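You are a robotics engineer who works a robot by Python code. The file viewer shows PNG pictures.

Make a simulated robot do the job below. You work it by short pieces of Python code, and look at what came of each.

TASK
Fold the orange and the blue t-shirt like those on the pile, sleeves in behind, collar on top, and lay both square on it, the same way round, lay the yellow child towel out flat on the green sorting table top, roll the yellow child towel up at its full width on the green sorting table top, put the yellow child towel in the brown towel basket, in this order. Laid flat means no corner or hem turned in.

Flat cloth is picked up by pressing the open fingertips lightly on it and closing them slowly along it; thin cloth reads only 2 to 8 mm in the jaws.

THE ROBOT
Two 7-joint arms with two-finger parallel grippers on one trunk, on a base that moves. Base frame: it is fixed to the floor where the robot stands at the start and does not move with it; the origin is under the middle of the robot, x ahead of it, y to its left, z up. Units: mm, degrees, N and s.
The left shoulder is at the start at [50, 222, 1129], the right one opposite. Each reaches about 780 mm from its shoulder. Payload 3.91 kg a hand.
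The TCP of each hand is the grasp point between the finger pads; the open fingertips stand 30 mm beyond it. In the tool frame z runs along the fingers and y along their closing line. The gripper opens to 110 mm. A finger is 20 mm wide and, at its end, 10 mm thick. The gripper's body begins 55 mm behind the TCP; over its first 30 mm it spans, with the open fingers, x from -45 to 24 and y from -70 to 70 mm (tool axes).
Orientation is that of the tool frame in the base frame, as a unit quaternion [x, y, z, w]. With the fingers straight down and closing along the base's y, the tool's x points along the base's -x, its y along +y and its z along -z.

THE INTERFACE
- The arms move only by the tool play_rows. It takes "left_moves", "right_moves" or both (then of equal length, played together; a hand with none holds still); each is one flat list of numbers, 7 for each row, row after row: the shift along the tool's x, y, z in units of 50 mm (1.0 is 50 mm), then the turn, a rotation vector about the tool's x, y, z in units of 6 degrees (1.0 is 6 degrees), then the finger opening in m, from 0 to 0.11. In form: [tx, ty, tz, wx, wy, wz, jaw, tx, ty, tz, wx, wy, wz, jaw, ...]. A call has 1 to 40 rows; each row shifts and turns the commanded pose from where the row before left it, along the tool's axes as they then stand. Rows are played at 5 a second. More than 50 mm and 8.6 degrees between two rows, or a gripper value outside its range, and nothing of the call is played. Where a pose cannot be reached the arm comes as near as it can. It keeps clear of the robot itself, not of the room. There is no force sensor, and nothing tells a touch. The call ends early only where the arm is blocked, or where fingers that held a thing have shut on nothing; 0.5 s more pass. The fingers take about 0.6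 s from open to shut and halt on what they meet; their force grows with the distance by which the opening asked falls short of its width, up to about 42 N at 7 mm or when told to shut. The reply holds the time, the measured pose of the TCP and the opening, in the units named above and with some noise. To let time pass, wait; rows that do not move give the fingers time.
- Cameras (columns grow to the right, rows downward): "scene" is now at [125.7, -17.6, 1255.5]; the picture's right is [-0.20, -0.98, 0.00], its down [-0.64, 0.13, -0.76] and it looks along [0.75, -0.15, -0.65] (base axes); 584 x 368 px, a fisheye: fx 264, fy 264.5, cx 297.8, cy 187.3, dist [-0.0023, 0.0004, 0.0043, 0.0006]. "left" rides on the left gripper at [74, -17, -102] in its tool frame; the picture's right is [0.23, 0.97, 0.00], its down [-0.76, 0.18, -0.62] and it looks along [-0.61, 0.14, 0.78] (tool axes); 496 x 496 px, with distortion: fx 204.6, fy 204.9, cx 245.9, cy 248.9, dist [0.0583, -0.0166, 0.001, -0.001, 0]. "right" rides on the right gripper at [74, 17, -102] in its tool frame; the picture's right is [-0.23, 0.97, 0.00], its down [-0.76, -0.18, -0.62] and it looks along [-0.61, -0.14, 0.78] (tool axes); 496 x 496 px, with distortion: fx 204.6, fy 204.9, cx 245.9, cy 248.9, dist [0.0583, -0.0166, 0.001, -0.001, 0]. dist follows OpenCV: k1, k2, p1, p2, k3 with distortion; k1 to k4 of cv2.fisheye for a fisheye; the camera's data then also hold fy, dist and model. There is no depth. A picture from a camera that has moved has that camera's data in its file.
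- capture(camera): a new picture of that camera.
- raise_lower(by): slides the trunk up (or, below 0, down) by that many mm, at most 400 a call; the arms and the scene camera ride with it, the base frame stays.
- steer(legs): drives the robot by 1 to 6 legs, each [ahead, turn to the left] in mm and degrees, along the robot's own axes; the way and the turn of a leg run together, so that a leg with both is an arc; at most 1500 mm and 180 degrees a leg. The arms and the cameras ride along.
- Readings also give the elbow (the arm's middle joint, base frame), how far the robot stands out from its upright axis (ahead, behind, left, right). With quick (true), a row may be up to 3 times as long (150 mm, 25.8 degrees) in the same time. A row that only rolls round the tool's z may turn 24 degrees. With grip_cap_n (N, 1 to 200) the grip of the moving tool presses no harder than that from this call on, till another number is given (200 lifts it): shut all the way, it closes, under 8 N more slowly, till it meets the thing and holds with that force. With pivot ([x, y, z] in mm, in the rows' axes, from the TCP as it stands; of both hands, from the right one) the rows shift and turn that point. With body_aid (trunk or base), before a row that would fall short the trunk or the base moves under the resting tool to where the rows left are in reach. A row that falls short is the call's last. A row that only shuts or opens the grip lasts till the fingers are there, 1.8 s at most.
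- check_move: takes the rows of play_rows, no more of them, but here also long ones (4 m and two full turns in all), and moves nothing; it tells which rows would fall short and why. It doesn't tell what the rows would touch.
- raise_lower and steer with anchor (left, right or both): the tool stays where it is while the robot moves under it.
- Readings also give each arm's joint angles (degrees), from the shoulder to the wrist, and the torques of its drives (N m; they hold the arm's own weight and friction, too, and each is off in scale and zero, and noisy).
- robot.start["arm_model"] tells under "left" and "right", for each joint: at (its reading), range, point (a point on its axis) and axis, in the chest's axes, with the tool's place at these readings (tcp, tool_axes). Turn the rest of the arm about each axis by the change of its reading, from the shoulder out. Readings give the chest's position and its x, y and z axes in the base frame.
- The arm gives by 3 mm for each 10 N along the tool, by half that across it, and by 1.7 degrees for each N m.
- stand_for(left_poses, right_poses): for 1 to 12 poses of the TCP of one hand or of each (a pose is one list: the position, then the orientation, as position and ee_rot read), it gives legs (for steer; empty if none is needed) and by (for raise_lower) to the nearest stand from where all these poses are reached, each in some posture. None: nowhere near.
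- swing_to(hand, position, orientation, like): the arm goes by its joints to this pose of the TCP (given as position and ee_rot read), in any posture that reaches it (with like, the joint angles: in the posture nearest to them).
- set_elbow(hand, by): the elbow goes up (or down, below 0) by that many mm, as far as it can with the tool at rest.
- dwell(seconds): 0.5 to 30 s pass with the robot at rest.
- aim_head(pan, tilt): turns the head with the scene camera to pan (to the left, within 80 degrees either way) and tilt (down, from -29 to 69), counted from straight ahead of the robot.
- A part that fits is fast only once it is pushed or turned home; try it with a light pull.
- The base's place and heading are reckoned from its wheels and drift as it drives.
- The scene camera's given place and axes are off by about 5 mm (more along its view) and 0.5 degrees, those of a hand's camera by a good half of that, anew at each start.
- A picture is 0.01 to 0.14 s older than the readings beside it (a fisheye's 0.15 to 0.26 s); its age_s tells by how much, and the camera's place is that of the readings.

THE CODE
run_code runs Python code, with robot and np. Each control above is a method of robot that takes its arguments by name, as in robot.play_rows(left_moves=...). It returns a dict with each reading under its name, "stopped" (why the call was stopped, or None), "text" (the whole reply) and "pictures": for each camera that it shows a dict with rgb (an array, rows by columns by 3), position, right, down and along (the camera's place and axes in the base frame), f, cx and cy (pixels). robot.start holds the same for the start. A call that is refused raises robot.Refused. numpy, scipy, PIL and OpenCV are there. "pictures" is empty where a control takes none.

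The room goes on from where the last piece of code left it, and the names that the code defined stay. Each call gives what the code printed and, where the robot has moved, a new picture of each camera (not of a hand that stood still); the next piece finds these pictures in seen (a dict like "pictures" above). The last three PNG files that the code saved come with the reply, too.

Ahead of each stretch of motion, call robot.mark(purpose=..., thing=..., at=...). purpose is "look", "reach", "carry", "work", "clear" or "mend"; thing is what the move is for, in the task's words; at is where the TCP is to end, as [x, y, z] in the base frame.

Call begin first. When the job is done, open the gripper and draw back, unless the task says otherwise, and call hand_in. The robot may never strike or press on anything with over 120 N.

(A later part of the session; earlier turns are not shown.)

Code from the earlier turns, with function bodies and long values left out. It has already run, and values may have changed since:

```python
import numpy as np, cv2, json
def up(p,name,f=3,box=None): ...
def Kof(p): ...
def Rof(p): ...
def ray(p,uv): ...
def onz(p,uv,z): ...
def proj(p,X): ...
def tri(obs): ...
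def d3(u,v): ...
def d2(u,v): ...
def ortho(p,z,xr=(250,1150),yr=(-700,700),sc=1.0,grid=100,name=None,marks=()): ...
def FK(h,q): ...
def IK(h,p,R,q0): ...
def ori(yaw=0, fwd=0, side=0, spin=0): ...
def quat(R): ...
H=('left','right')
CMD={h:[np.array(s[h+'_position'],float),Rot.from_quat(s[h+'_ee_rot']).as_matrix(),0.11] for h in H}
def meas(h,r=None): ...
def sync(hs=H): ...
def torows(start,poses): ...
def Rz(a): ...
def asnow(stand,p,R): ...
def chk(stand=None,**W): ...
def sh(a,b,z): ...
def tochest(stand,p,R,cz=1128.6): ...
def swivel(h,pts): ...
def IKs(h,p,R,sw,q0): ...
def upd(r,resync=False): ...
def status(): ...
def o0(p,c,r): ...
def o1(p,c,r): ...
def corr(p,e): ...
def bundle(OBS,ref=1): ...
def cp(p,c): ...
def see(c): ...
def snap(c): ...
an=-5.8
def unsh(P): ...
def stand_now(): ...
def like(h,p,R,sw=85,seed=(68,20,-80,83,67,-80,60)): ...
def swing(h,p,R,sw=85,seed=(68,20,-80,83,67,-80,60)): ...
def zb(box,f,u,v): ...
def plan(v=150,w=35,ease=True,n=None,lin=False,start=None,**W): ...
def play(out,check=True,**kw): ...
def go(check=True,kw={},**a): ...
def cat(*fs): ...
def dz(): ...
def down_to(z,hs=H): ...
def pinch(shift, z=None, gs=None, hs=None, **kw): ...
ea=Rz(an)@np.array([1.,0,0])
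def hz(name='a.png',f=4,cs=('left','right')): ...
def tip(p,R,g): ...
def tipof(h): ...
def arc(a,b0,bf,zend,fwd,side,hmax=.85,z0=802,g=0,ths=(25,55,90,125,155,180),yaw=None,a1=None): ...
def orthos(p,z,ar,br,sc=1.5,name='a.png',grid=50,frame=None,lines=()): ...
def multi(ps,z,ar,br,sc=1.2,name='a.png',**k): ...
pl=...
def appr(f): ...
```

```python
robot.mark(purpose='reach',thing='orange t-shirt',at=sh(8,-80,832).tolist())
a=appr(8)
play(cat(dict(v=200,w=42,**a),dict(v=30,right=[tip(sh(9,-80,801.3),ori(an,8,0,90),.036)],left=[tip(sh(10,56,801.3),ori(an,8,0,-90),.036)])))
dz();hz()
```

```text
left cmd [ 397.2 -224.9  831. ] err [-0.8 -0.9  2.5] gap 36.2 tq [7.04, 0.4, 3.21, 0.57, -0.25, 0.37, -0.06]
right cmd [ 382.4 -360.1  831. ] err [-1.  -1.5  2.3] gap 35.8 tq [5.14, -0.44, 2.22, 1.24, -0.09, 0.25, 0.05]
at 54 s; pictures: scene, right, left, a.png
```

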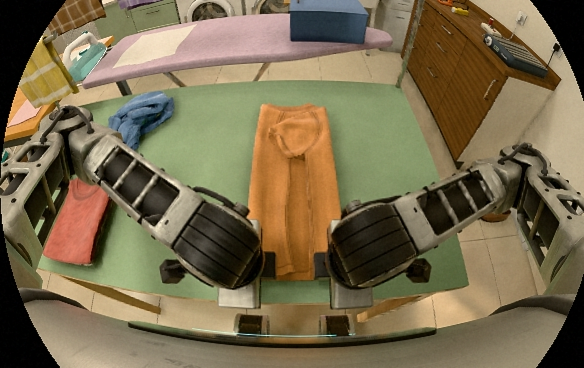

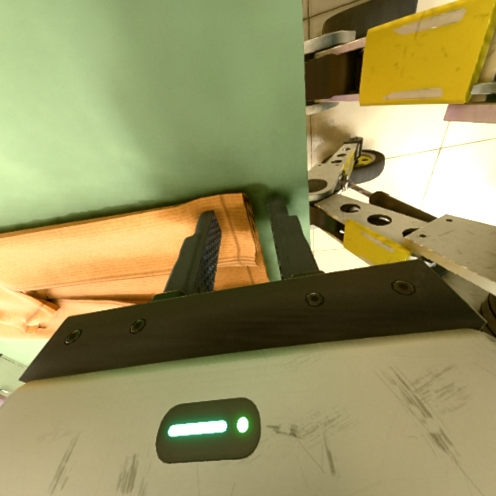

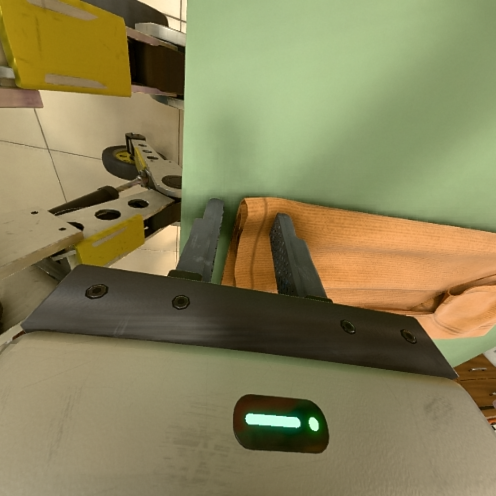

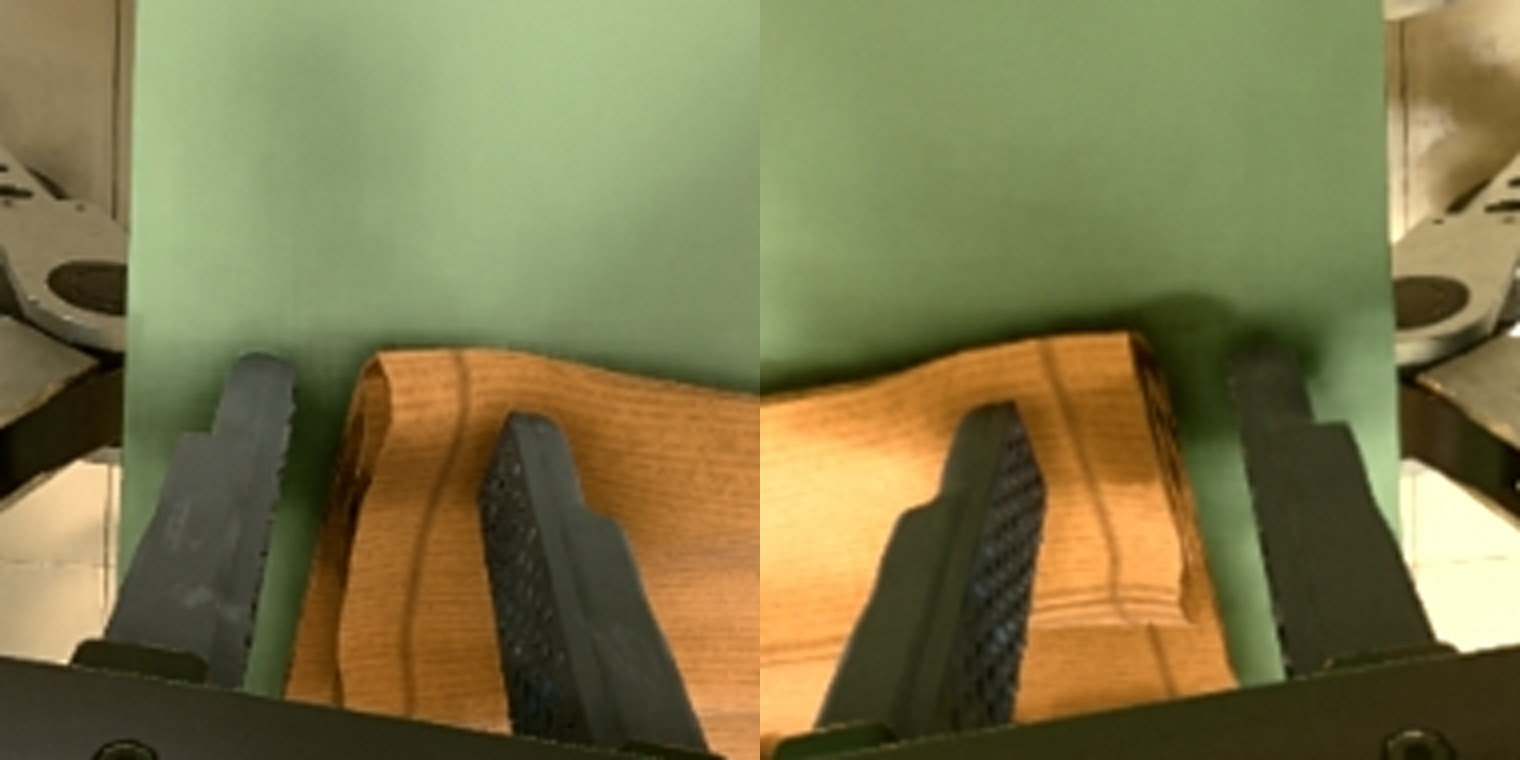

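```python
robot.mark(purpose='work',thing='orange t-shirt',at=sh(20,-80,832).tolist())
pinch({'left':ea*1.05,'right':ea*1.05},z=831.3);dz();hz()
for h in H: print(unsh(tipof(h)))
multi([snap('scene')],806,(-40,480),(-180,180),1.3,'b.png')
```

```text
left cmd [ 413.9 -226.6  831.3] err [-2.  -0.7  1.7] gap 4.8 tq [9.06, 1.73, 3.97, 0.29, -0.32, -0.5, -0.02]
right cmd [ 399.1 -361.8  831.3] err [-3.  -1.   1.3] gap 5.0 tq [7.79, 0.47, 3.62, 0.79, -0.5, -0.25, -0.02]
[ 26.8  56.  801.6]
[ 25.8 -80.  801.6]
at 55 s; pictures: scene, right, left, a.png, b.png
```

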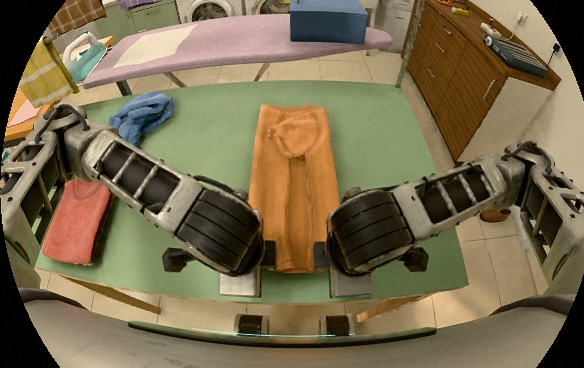

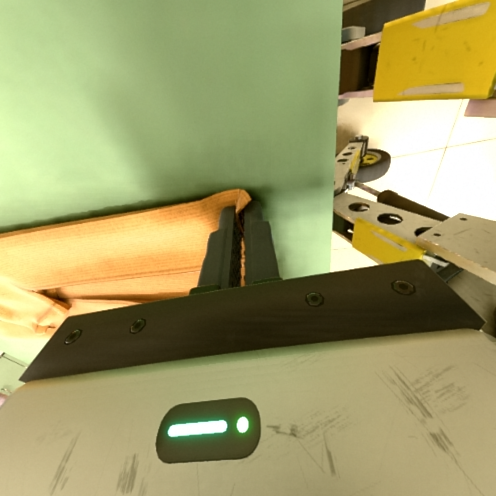

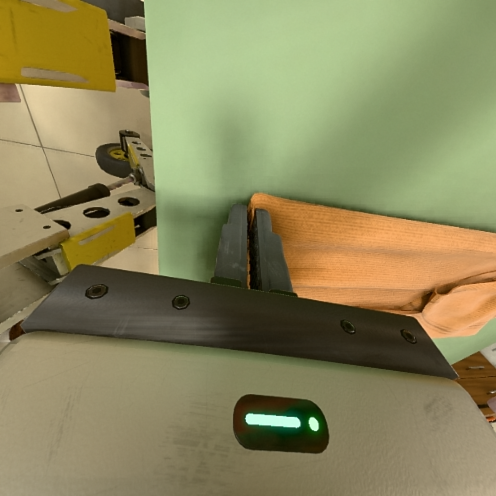

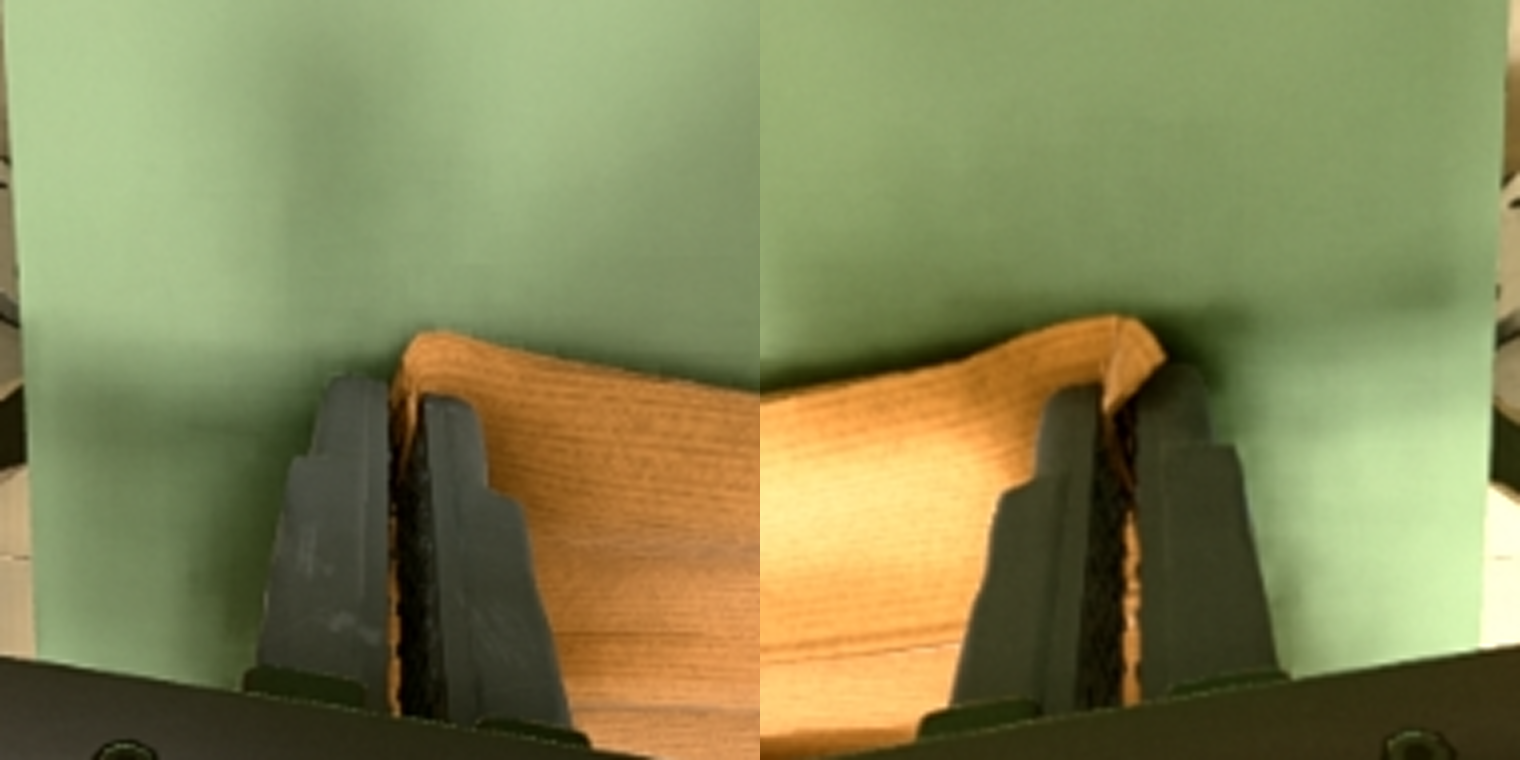

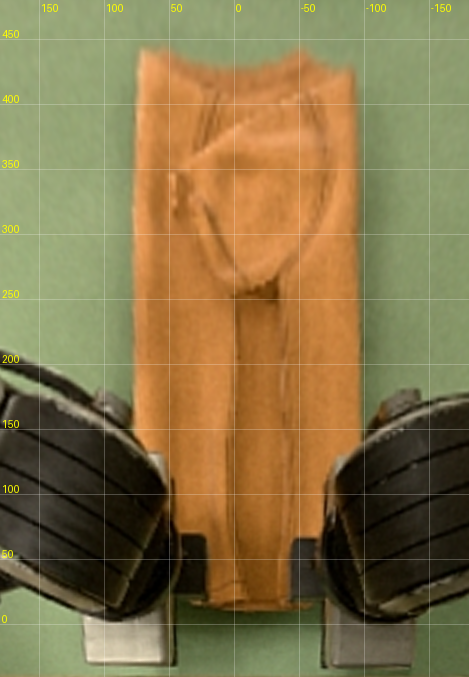

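```python
def arcA(b,a0,a1,z0,z1,f0,f1,spin,hmax=.9,ths=(20,45,70,95,120,145,165,180),fm=None):
    c=(a0+a1)/2;d=(a0-a1)/2;w=[]
    for th in ths:
        t=th/180;sn=np.sin(np.radians(th));k=1-(1-hmax)*sn
        f=f0+(f1-f0)*t+(0 if fm is None else (fm-(f0+f1)/2)*sn)
        w.append(tip(sh(c+d*np.cos(np.radians(th))*k,b,z0+(z1-z0)*t+abs(d)*sn*k),ori(an,f,0,spin),0))
    return w
robot.mark(purpose='work',thing='orange t-shirt',at=sh(392,-80,852).tolist())
go(v=170,left=arcA(56,25,394,803,824,8,6,-90,fm=-8),right=arcA(-80,25,390,803,824,8,6,90,fm=-8))
dz();multi([snap('scene'),snap('left'),snap('right')],812,(100,500),(-180,180),1.3)
```

```text
left cmd [ 780.2 -263.8  853.8] err [ 0.3 -1.2 -0.5] gap 4.8 tq [15.76, 0.2, 4.78, 0.79, -0.11, 0.0, 0.05]
right cmd [ 762.5 -398.7  853.8] err [-0.7 -1.2 -1.6] gap 4.6 tq [15.01, -0.04, 4.13, 0.91, -0.12, 0.0, 0.05]
at 59 s; pictures: scene, right, left, a.png
```

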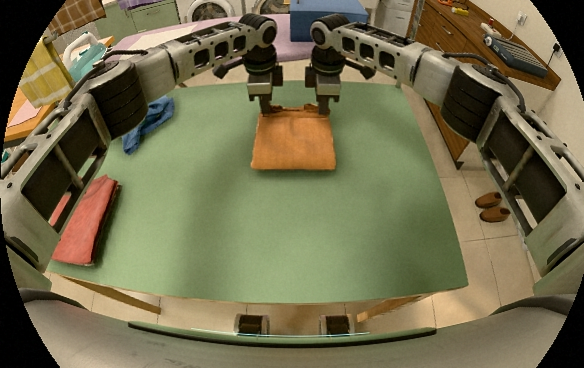

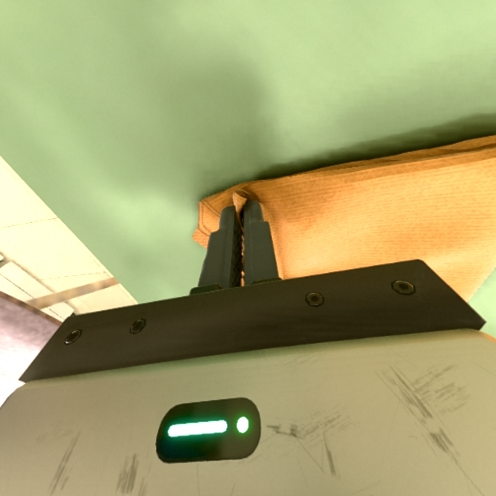

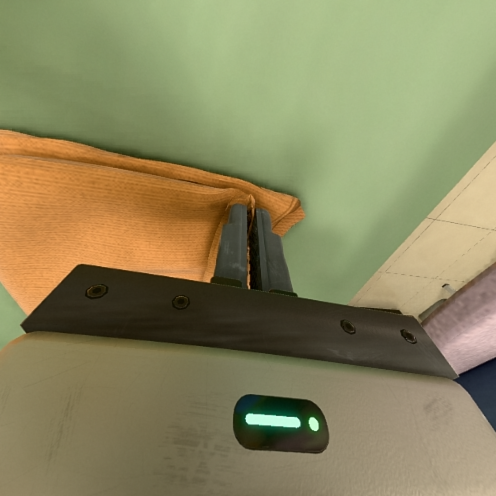

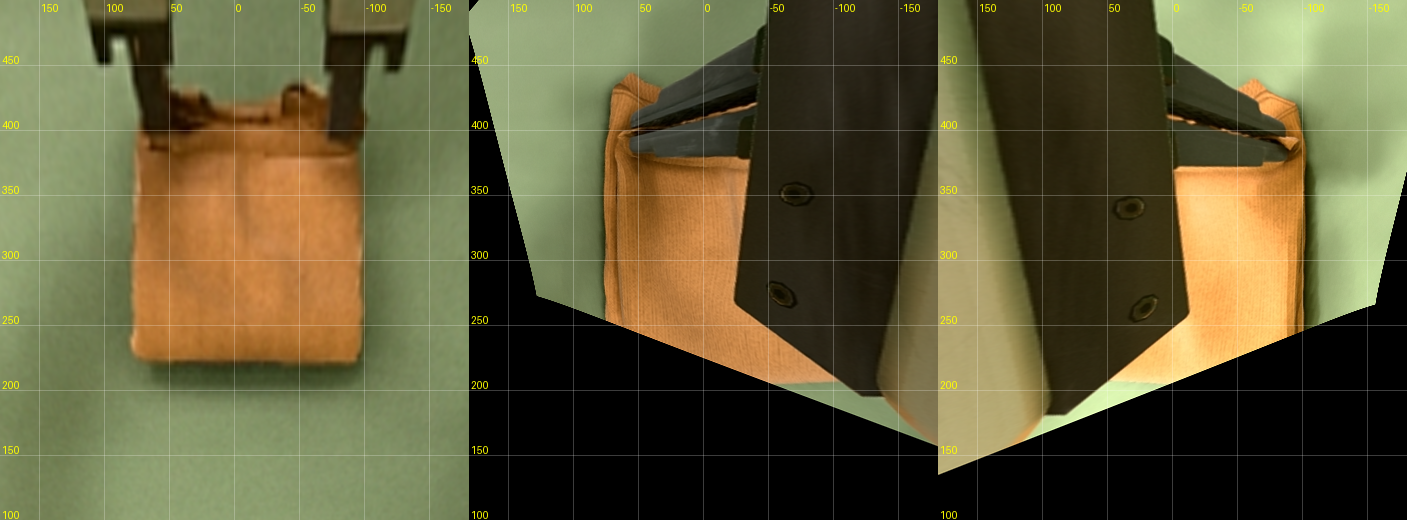

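```python
robot.mark(purpose='clear',thing='orange t-shirt',at=sh(420,-80,920).tolist())
def both(f): return dict(left=f(56,-90,4),right=f(-80,90,0))
pl=cat(dict(v=40,**both(lambda b,sp,o:[tip(sh(397+o,b,819),ori(an,8,0,sp),0)])),
  dict(n=3,ease=False,**both(lambda b,sp,o:[tip(sh(410+o,b,822),ori(an,12,0,sp),.028)])),
  dict(v=60,**both(lambda b,sp,o:[tip(sh(440+o,b,823),ori(an,20,0,sp),.028),tip(sh(446+o,b,850),ori(an,22,0,sp),.03),tip(sh(400+o,b*1.4,905),ori(an,15,0,sp),.04)])))
play(pl)
multi([snap('scene'),snap('left'),snap('right')],812,(100,500),(-180,180),1.3)
```

```text
at 63 s; pictures: scene, right, left, a.png
```

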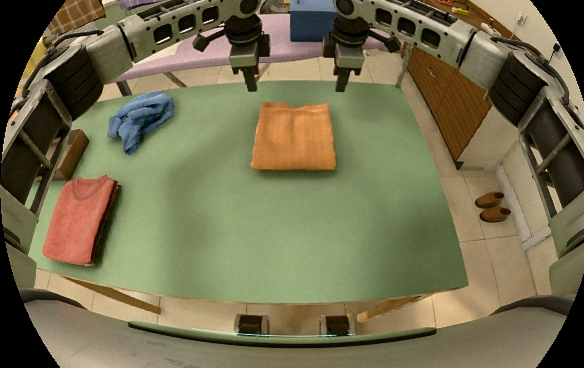

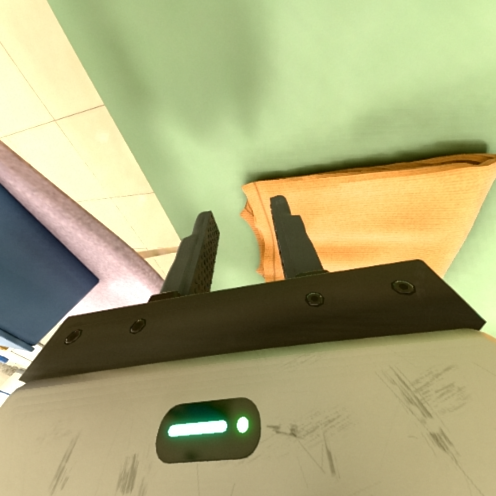

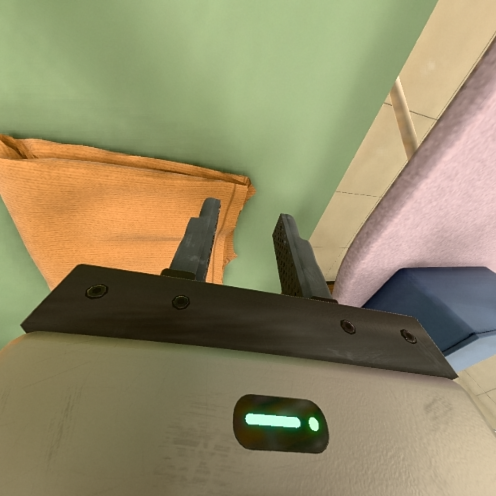

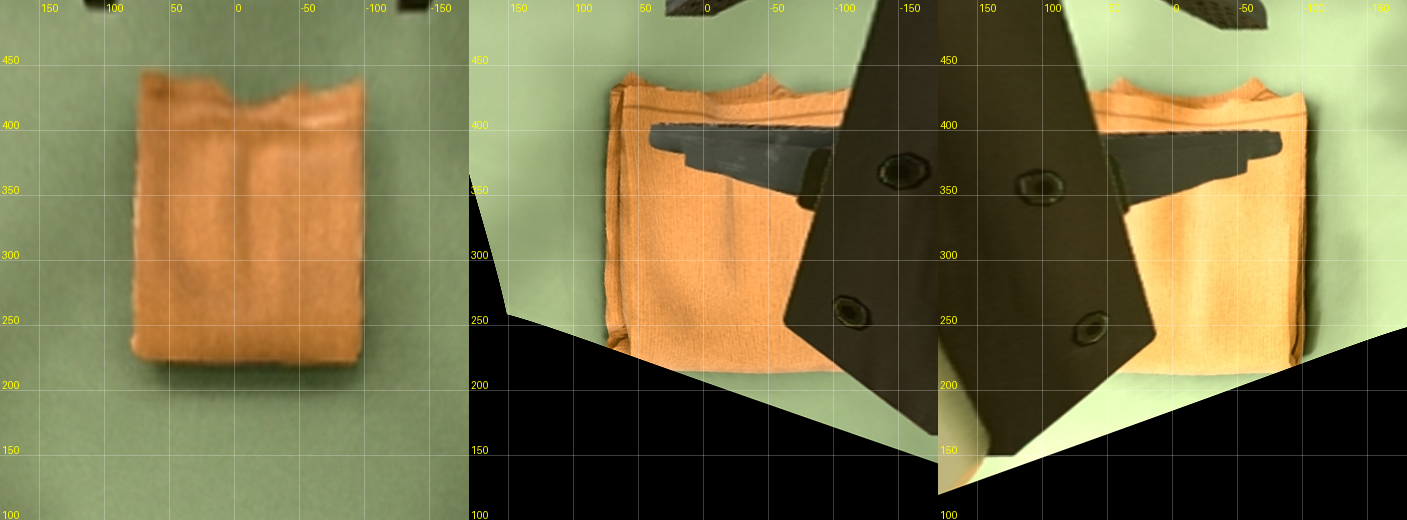

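```python
robot.mark(purpose='reach',thing='orange t-shirt',at=sh(324,-11,843).tolist())
go(v=200,w=42,left=[tip(sh(350,20,890),ori(an,5,0,-45),.08),tip(sh(324,-11,850),ori(an,0,0,-5),.10),tip(sh(324,-11,818),ori(an,0,0,0),.10)],
  right=[tip(sh(330,-200,900),ori(an,10,0,90),.04),tip(sh(250,-250,895),ori(an,10,0,90),.04),tip(sh(230,-255,890),ori(an,10,0,90),.04)])
def touch(hs,zs,th=1.3):
    hs=list(hs)
    for z in zs:
        go(n=1,check=False,**{h:[(CMD[h][0]+[0,0,z-tipof(h)[2]],CMD[h][1],CMD[h][2])] for h in hs})
        e={h:round((meas(h)[0]-CMD[h][0])[2],1) for h in hs};print(z,e)
        hs=[h for h in hs if e[h]<th]
        if not hs: break
dz();touch(['left'],[814,811.5,809.5,807.5]);dz();hz(cs=('left',))
```

```text
left cmd [ 706.9 -323.7  848. ] err [-0.1 -1.4 -0.6] gap 98.2 tq [14.79, -0.28, 5.55, 0.95, -0.09, -0.01, 0.07]
right cmd [ 583.6 -556.4  919.5] err [-1.2 -1.5 -1.8] gap 38.9 tq [9.34, 0.05, 6.0, 0.1, -0.06, -0.05, -0.06]
814 {'left': np.float64(-0.3)}
811.5 {'left': np.float64(0.5)}
809.5 {'left': np.float64(1.7)}
left cmd [ 706.9 -323.7  839.5] err [-0.3 -1.5  1.7] gap 98.2 tq [12.53, -1.44, 4.55, 0.34, -0.05, 0.07, 0.01]
right cmd [ 583.6 -556.4  919.5] err [-1.  -1.3 -1.8] gap 38.9 tq [9.75, 0.39, 6.1, 0.24, -0.15, 0.05, 0.02]
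at 67 s; pictures: scene, right, left, a.png
```

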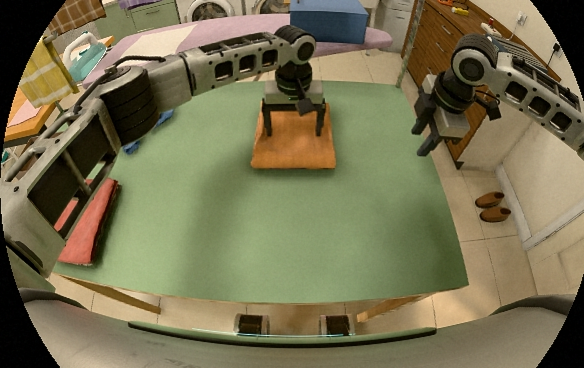

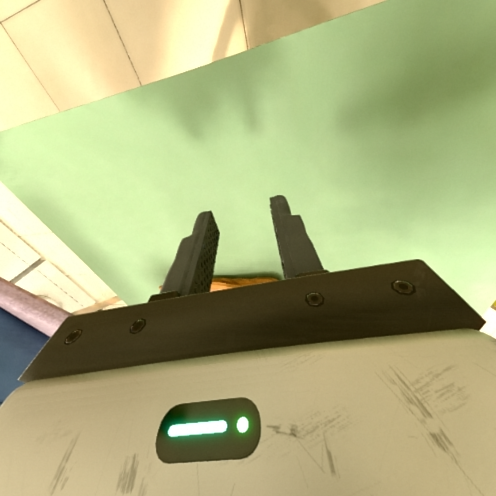

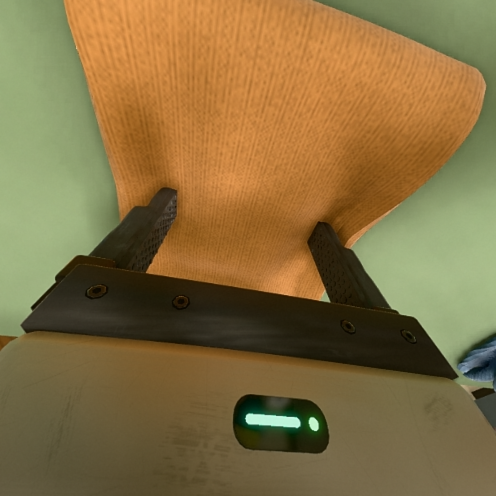

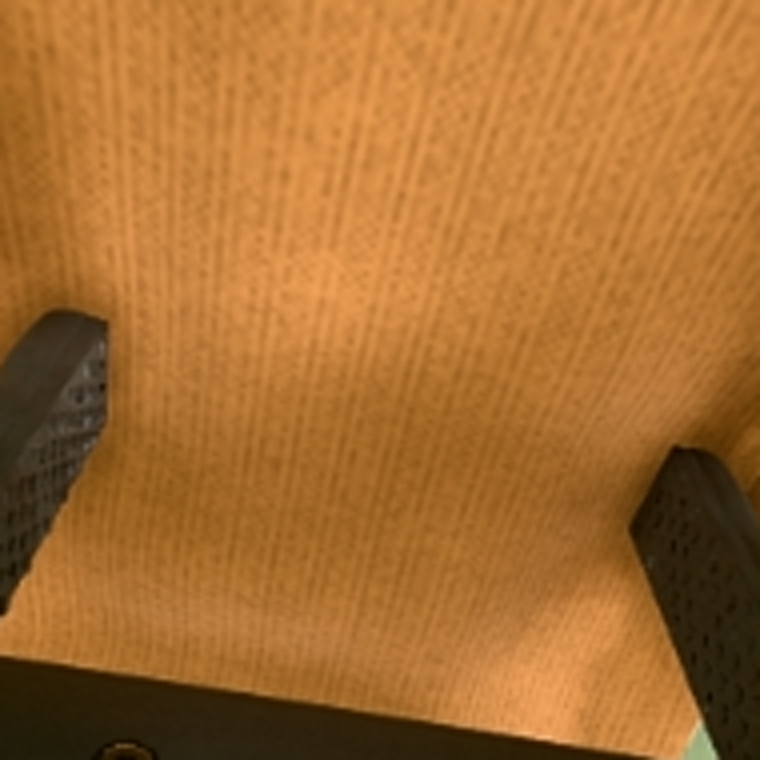

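```python
robot.mark(purpose='work',thing='orange t-shirt',at=sh(324,-11,839.5).tolist())
go(w=35,left=[tip(sh(324,-11,809.5),ori(an,0,0,-40),.10)])
dz();multi([snap('scene')],812,(140,500),(-200,180),2)
```

```text
left cmd [ 706.9 -323.7  839.5] err [-0.2 -1.3  1.4] gap 97.9 tq [12.43, -0.12, 4.4, 0.97, -0.07, -0.4, -0.14]
right cmd [ 583.6 -556.4  919.5] err [-1.  -1.5 -1.8] gap 38.9 tq [9.92, 0.4, 6.02, -0.08, -0.11, 0.05, 0.01]
at 70 s; pictures: scene, left, a.png
```

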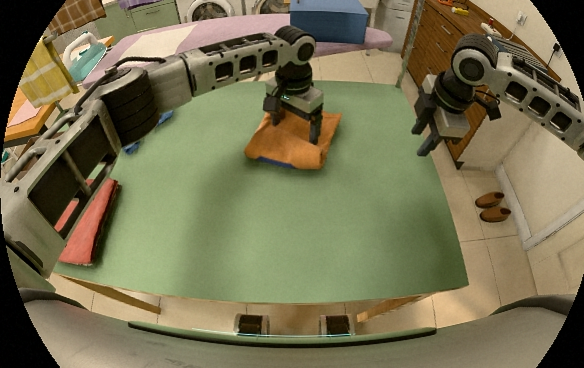

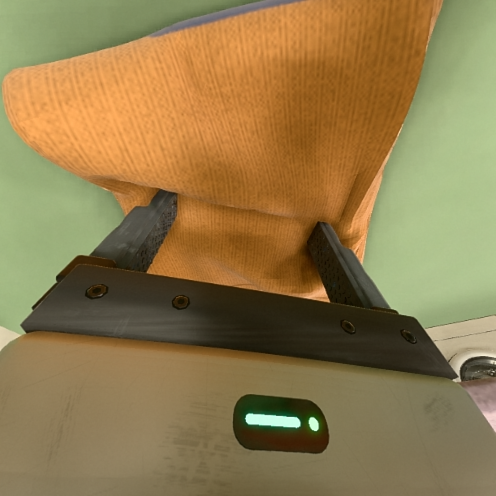

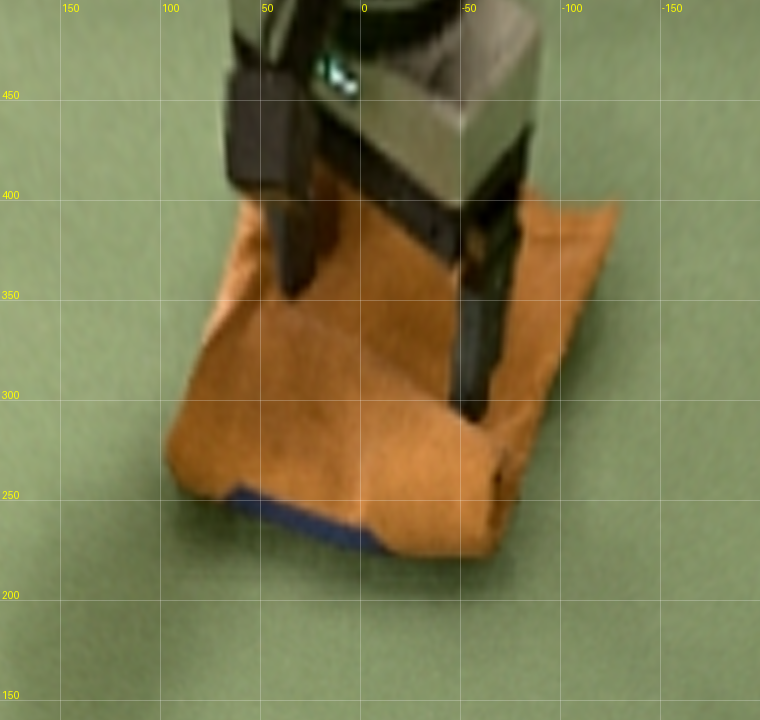

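```python
robot.mark(purpose='mend',thing='orange t-shirt',at=sh(324,-11,839.5).tolist())
go(w=35,left=[tip(sh(324,-11,809.5),ori(an,0,0,0),.10)])
dz();multi([snap('scene')],812,(140,500),(-200,180),2)
```

```text
left cmd [ 706.9 -323.7  839.5] err [-0.2 -1.3  1.3] gap 97.7 tq [12.92, -0.94, 4.83, 0.73, -0.01, 0.0, 0.19]
right cmd [ 583.6 -556.4  919.5] err [-1.  -1.4 -1.8] gap 38.9 tq [9.86, 0.53, 6.29, 0.03, -0.11, 0.07, -0.02]
at 71 s; pictures: scene, left, a.png
```

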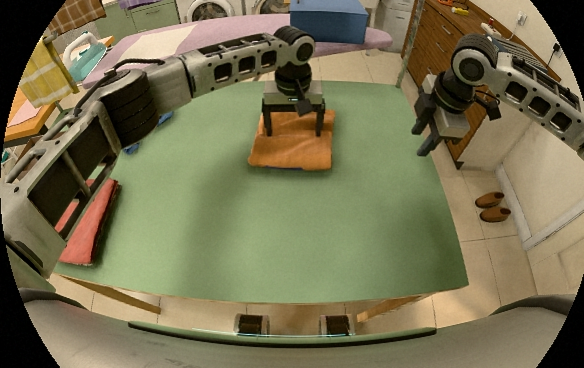

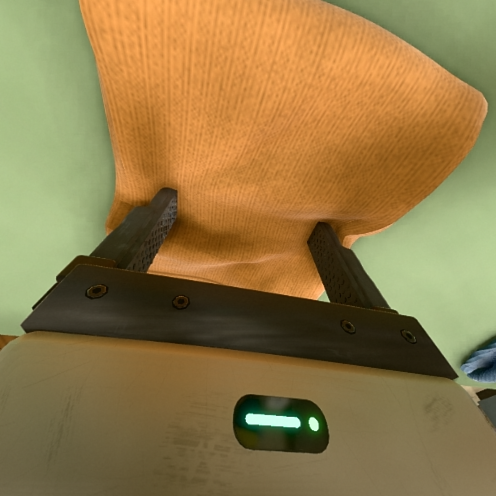

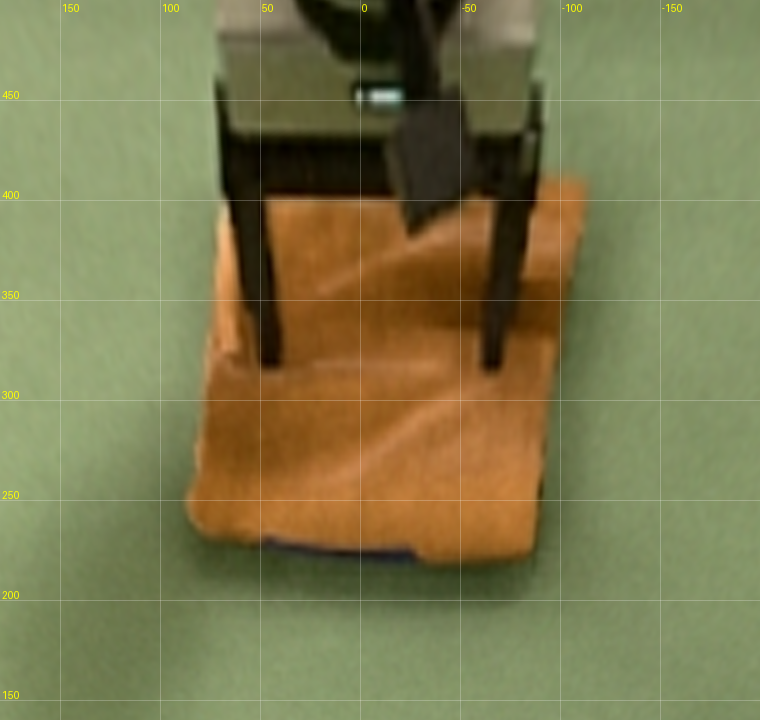

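```python
robot.mark(purpose='clear',thing='orange t-shirt',at=sh(330,110,930).tolist())
go(v=150,w=42,left=[tip(sh(324,-8,860),ori(an,0,0,-5),.09),tip(sh(330,50,895),ori(an,5,0,-45),.06),tip(sh(335,110,900),ori(an,8,0,-90),.045)])
multi([snap('scene'),snap('left')],810,(160,500),(-170,150),2.2);up(seen['left'] if False else snap('left'),'b.png',3,(0,60,400,300))
```

```text
at 75 s; pictures: scene, left, a.png, b.png
```

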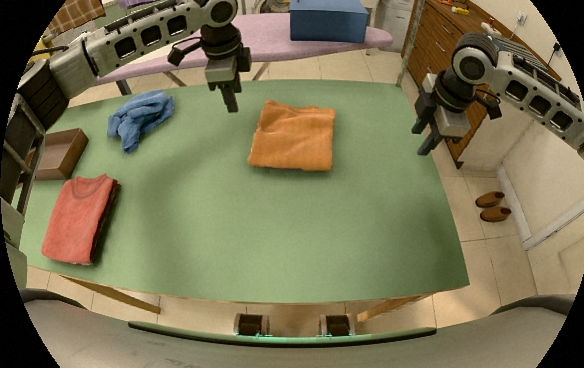

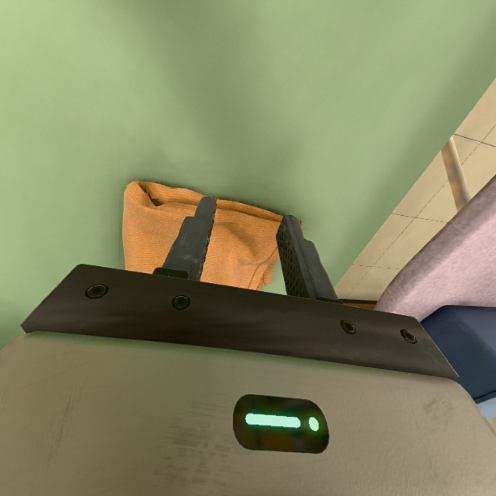

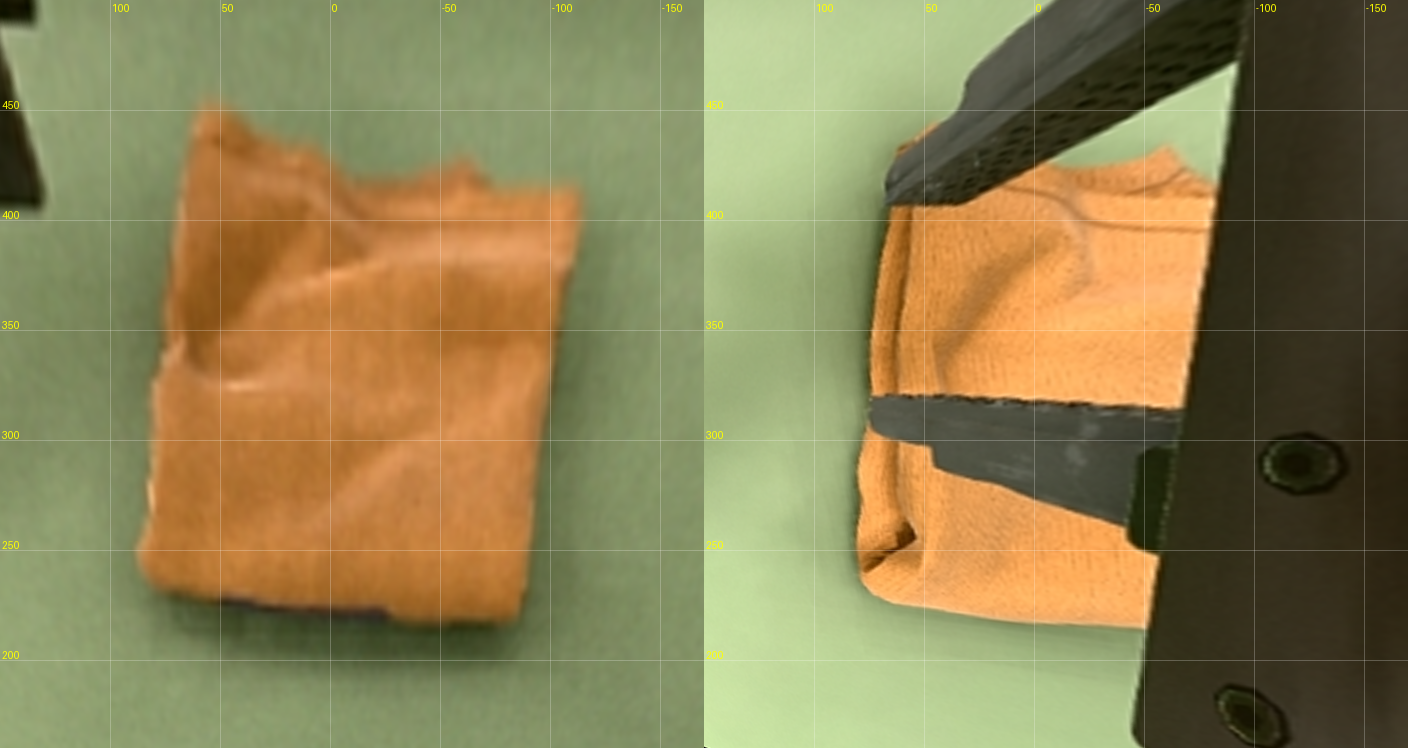

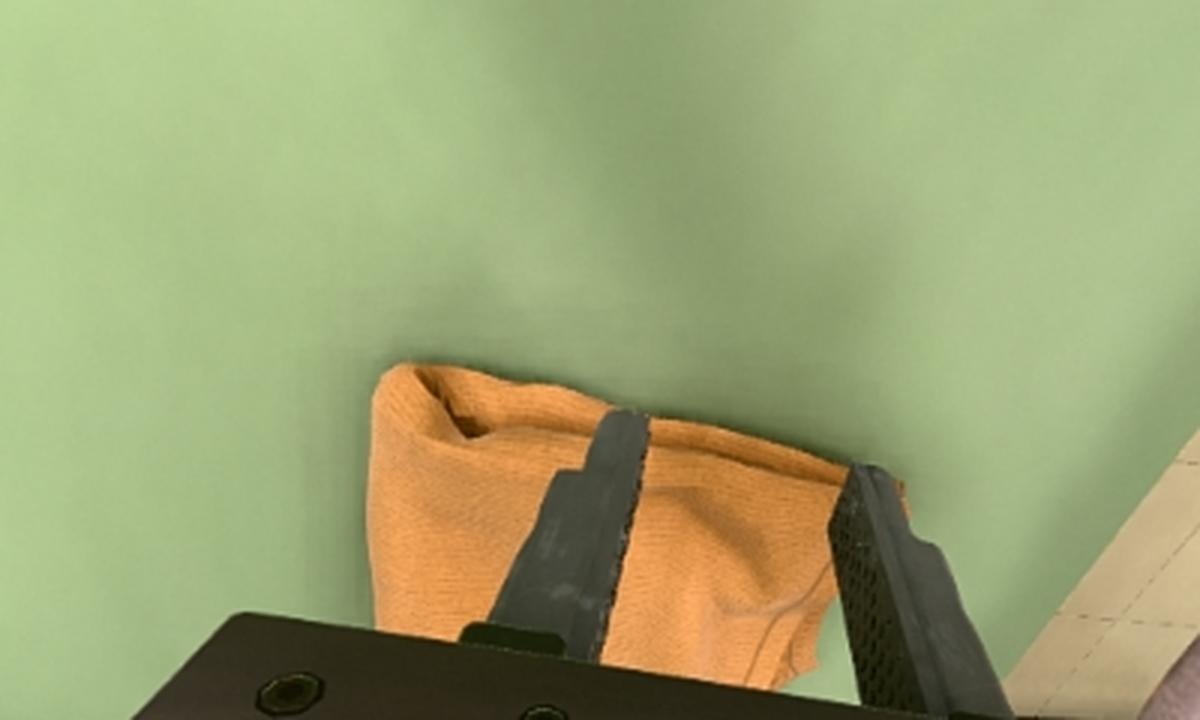

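```python
robot.mark(purpose='reach',thing='orange t-shirt',at=sh(220,0,835).tolist())
ap=an-7
go(v=160,w=42,left=[tip(sh(280,60,890),ori(ap,8,0,0),.046),tip(sh(226,2,860),ori(ap,8,0,85),.046),tip(sh(222,0,835),ori(ap,8,0,90),.046)])
multi([snap('left')],812,(140,340),(-100,120),3)
go(v=50,left=[tip(sh(222,0,808),ori(ap,8,0,90),.046)])
touch(['left'],[805,803,801.5]);dz();hz('b.png',cs=('left',))
```

```text
805 {'left': np.float64(0.3)}
803 {'left': np.float64(1.8)}
left cmd [ 602.5 -301.5  832.7] err [-0.4 -1.4  1.8] gap 46.6 tq [10.11, -1.32, 5.43, 0.94, -0.15, 0.25, -0.04]
right cmd [ 583.6 -556.4  919.5] err [-1.3 -1.4 -2.1] gap 38.9 tq [9.84, 0.46, 6.11, 0.02, -0.21, 0.07, 0.0]
at 81 s; pictures: scene, left, a.png, b.png
```

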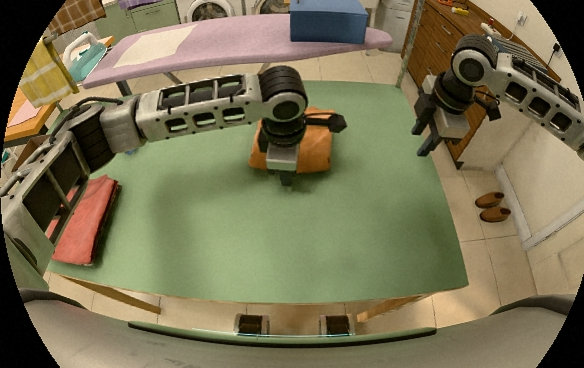

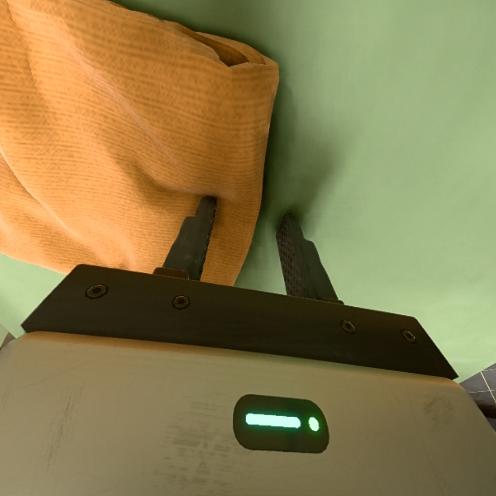

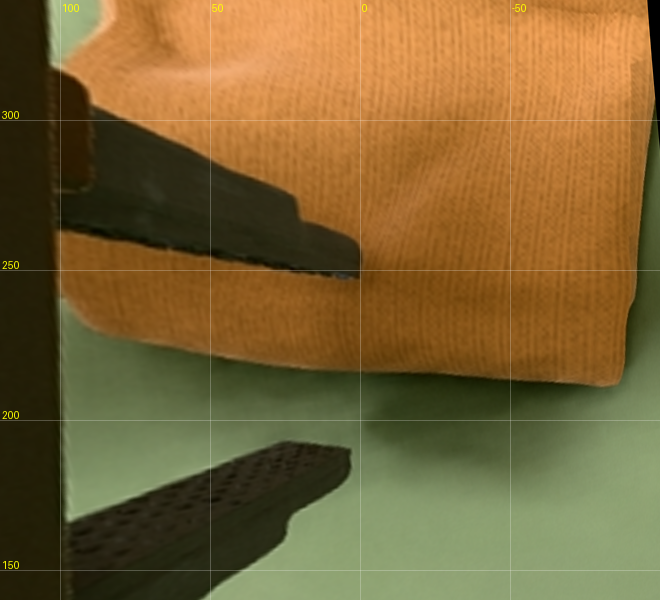

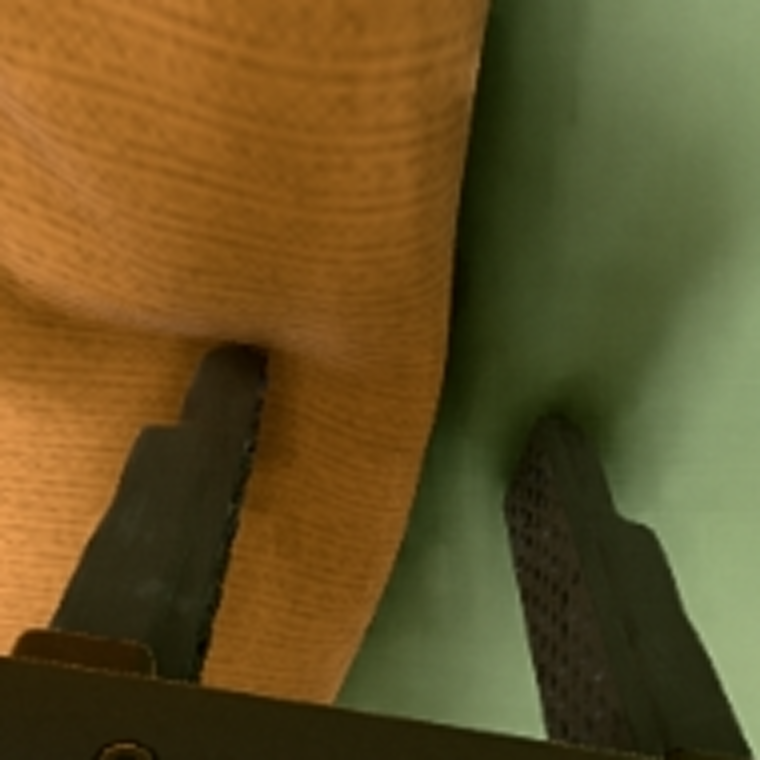

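```python
robot.mark(purpose='carry',thing='orange t-shirt',at=sh(200,250,842).tolist())
eap=Rz(ap)@np.array([1.,0,0])
pinch({'left':eap*.95},z=834.3);dz()
p0=unsh(tipof('left'))[:2];print(p0)
def towpath(p0,th0,segs,L=150,step=8):
    u=lambda t:np.array([np.cos(np.radians(t)),np.sin(np.radians(t))])
    c=p0-L*u(th0);th=th0;out=[]
    for th1,d in segs:
        n=max(2,int(abs(th1-th)/step),int(d/40))
        for t in np.linspace(th,th1,n+1)[1:]:
            c=c+u(t-(th1-th)/n/2)*d/n;out.append((c+L*u(t),t))
        th=th1
    return out
TP=towpath(p0,173,[(170,50),(150,130),(110,70),(90,15),(0,50)])
print([(p.round(),round(t)) for p,t in TP])
TW=[tip(sh(p[0],p[1],812),ori(an+t-180,max(0,8*(t-90)/83),0,90),0) for p,t in TP]
print(chk(left=TW))
k=[i for i,(p,t) in enumerate(TP) if t<=90.1][0]
go(v=130,left=TW[:k+1])
multi([snap('scene')],810,(0,400),(-50,350),2)
```

```text
left cmd [ 621.9 -305.9  834.3] err [-1.8 -2.4  2.1] gap 5.0 tq [11.42, 0.69, 5.4, -0.12, -0.45, 0.08, -0.04]
right cmd [ 583.6 -556.4  919.5] err [-1.5 -1.5 -2. ] gap 38.9 tq [9.8, 0.33, 5.94, 0.35, -0.15, 0.04, 0.0]
[241.8  -2.4]
[(array([218.,   5.]), 172), (array([194.,  13.]), 170), (array([155.,  40.]), 163), (array([121.,  71.]), 157), (array([ 90., 106.]), 150), (array([ 90., 131.]), 142), (array([ 93., 156.]), 134), (array([100., 180.]), 126), (array([111., 203.]), 118), (array([124., 224.]), 110), (array([148., 238.]), 100), (array([173., 248.]), 90), (array([195., 251.]), 82), (array([216., 251.]), 74), (array([238., 248.]), 65), (array([259., 242.]), 57), (array([279., 232.]), 49), (array([297., 221.]), 41), (array([314., 206.]), 33), (array([328., 190.]), 25), (array([340., 171.]), 16), (array([349., 151.]), 8), (array([355., 130.]), 0)]
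every row is in reach
at 88 s; pictures: scene, left, a.png
```

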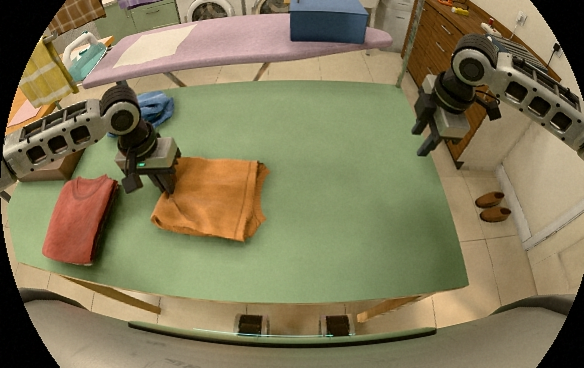

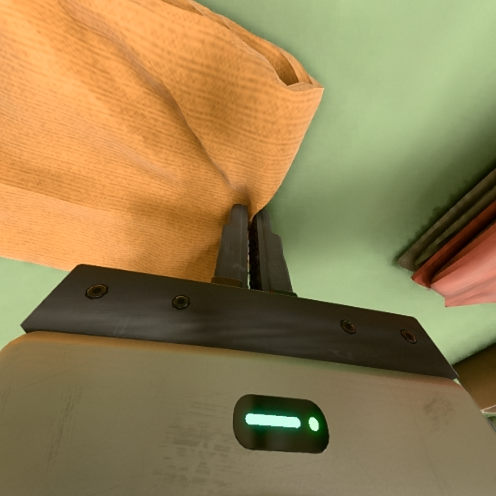

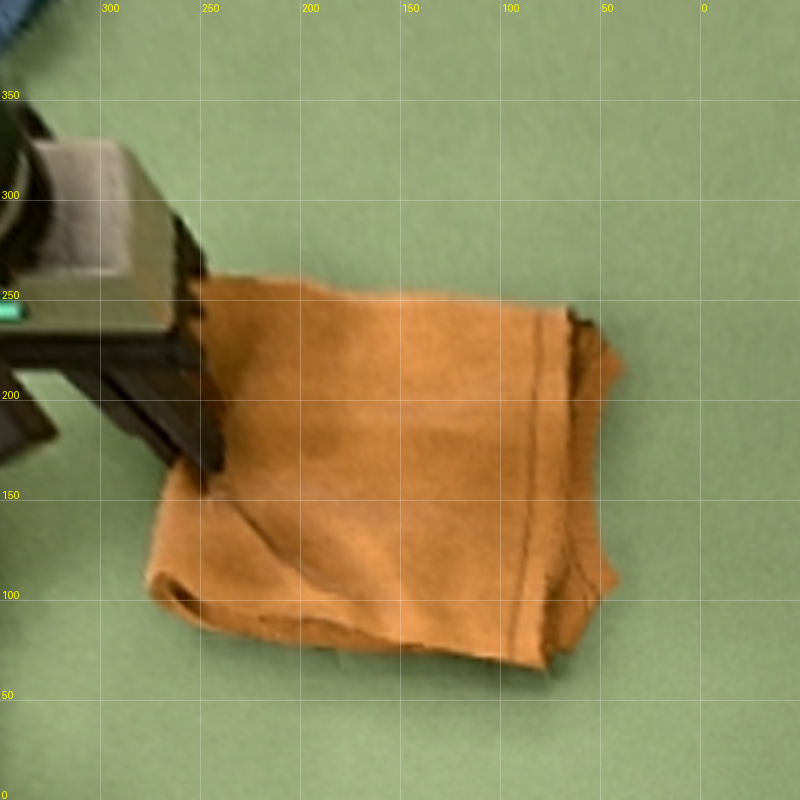

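```python
robot.mark(purpose='carry',thing='orange t-shirt',at=sh(355,130,840).tolist())
go(v=130,left=TW[k+1:-1]+[tip(sh(358,134,809),ori(an-180,0,0,90),0)])
multi([snap('scene')],810,(100,440),(-20,300),2);status()
```

```text
left [754.8, -183.7, 839.3] cmd [ 755.4 -182.9  839. ] gap 4.1 q [80.6, 19.7, -92.9, 57.2, 85.5, -80.2, -51.3] elb [538.0, -0.0, 1080.0] tq [14.61, 0.05, 5.75, 0.89, 0.03, 0.32, 0.0]
right [582.4, -557.7, 917.4] cmd [ 583.6 -556.4  919.5] gap 38.9 q [85.1, 59.1, -88.6, 112.7, 78.9, -82.0, -36.4] elb [339.0, -753.9, 1114.0] tq [9.41, 0.76, 6.25, 0.07, -0.13, 0.06, 0.03]
t 90.9 base [169.1, -267.4, -6.5] chest [173.3, -264.6, 1127.8] head [-0.1, 56.0]
at 91 s; pictures: scene, left, a.png
```

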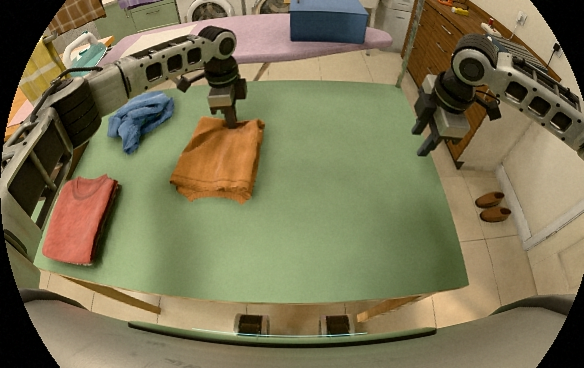

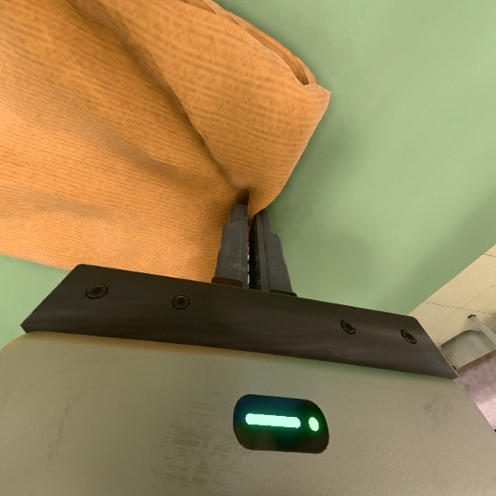

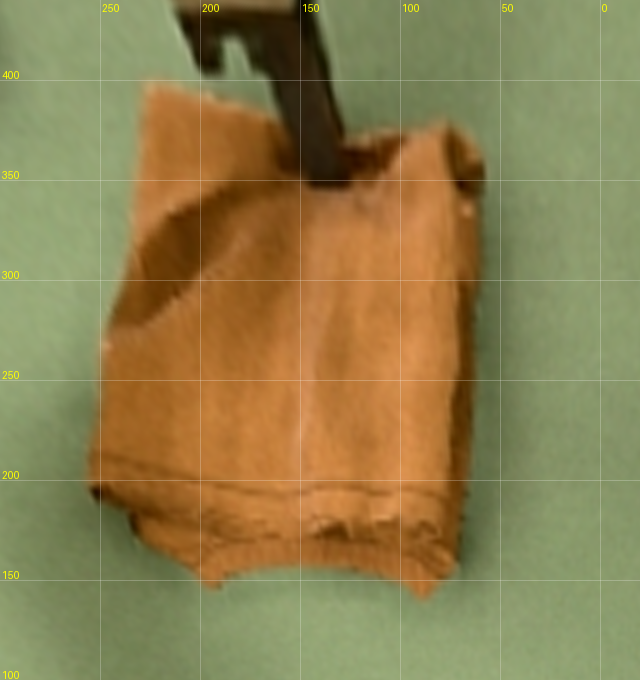

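```python
robot.mark(purpose='clear',thing='orange t-shirt',at=sh(385,134,880).tolist())
RL=ori(an,0,0,-90)
play(cat(dict(n=3,ease=False,left=[tip(sh(372,133,811),ori(an,3,0,-90),.034)]),dict(v=70,left=[tip(sh(392,131,820),ori(an,8,0,-90),.034),tip(sh(392,135,860),ori(an,10,0,-90),.04)])))
robot.mark(purpose='reach',thing='orange t-shirt',at=sh(175,225,890).tolist())
go(v=220,w=42,left=[tip(sh(280,215,885),ori(an-3,10,0,-90),.05),tip(sh(178,232,865),ori(an-6,14,0,-90),.055)],right=[tip(sh(180,-70,890),ori(an-3,12,0,90),.05),tip(sh(165,85,865),ori(an-6,14,0,90),.055)])
multi([snap('scene'),snap('left'),snap('right')],808,(110,420),(20,290),1.9)
```

```text
at 95 s; pictures: scene, right, left, a.png
```

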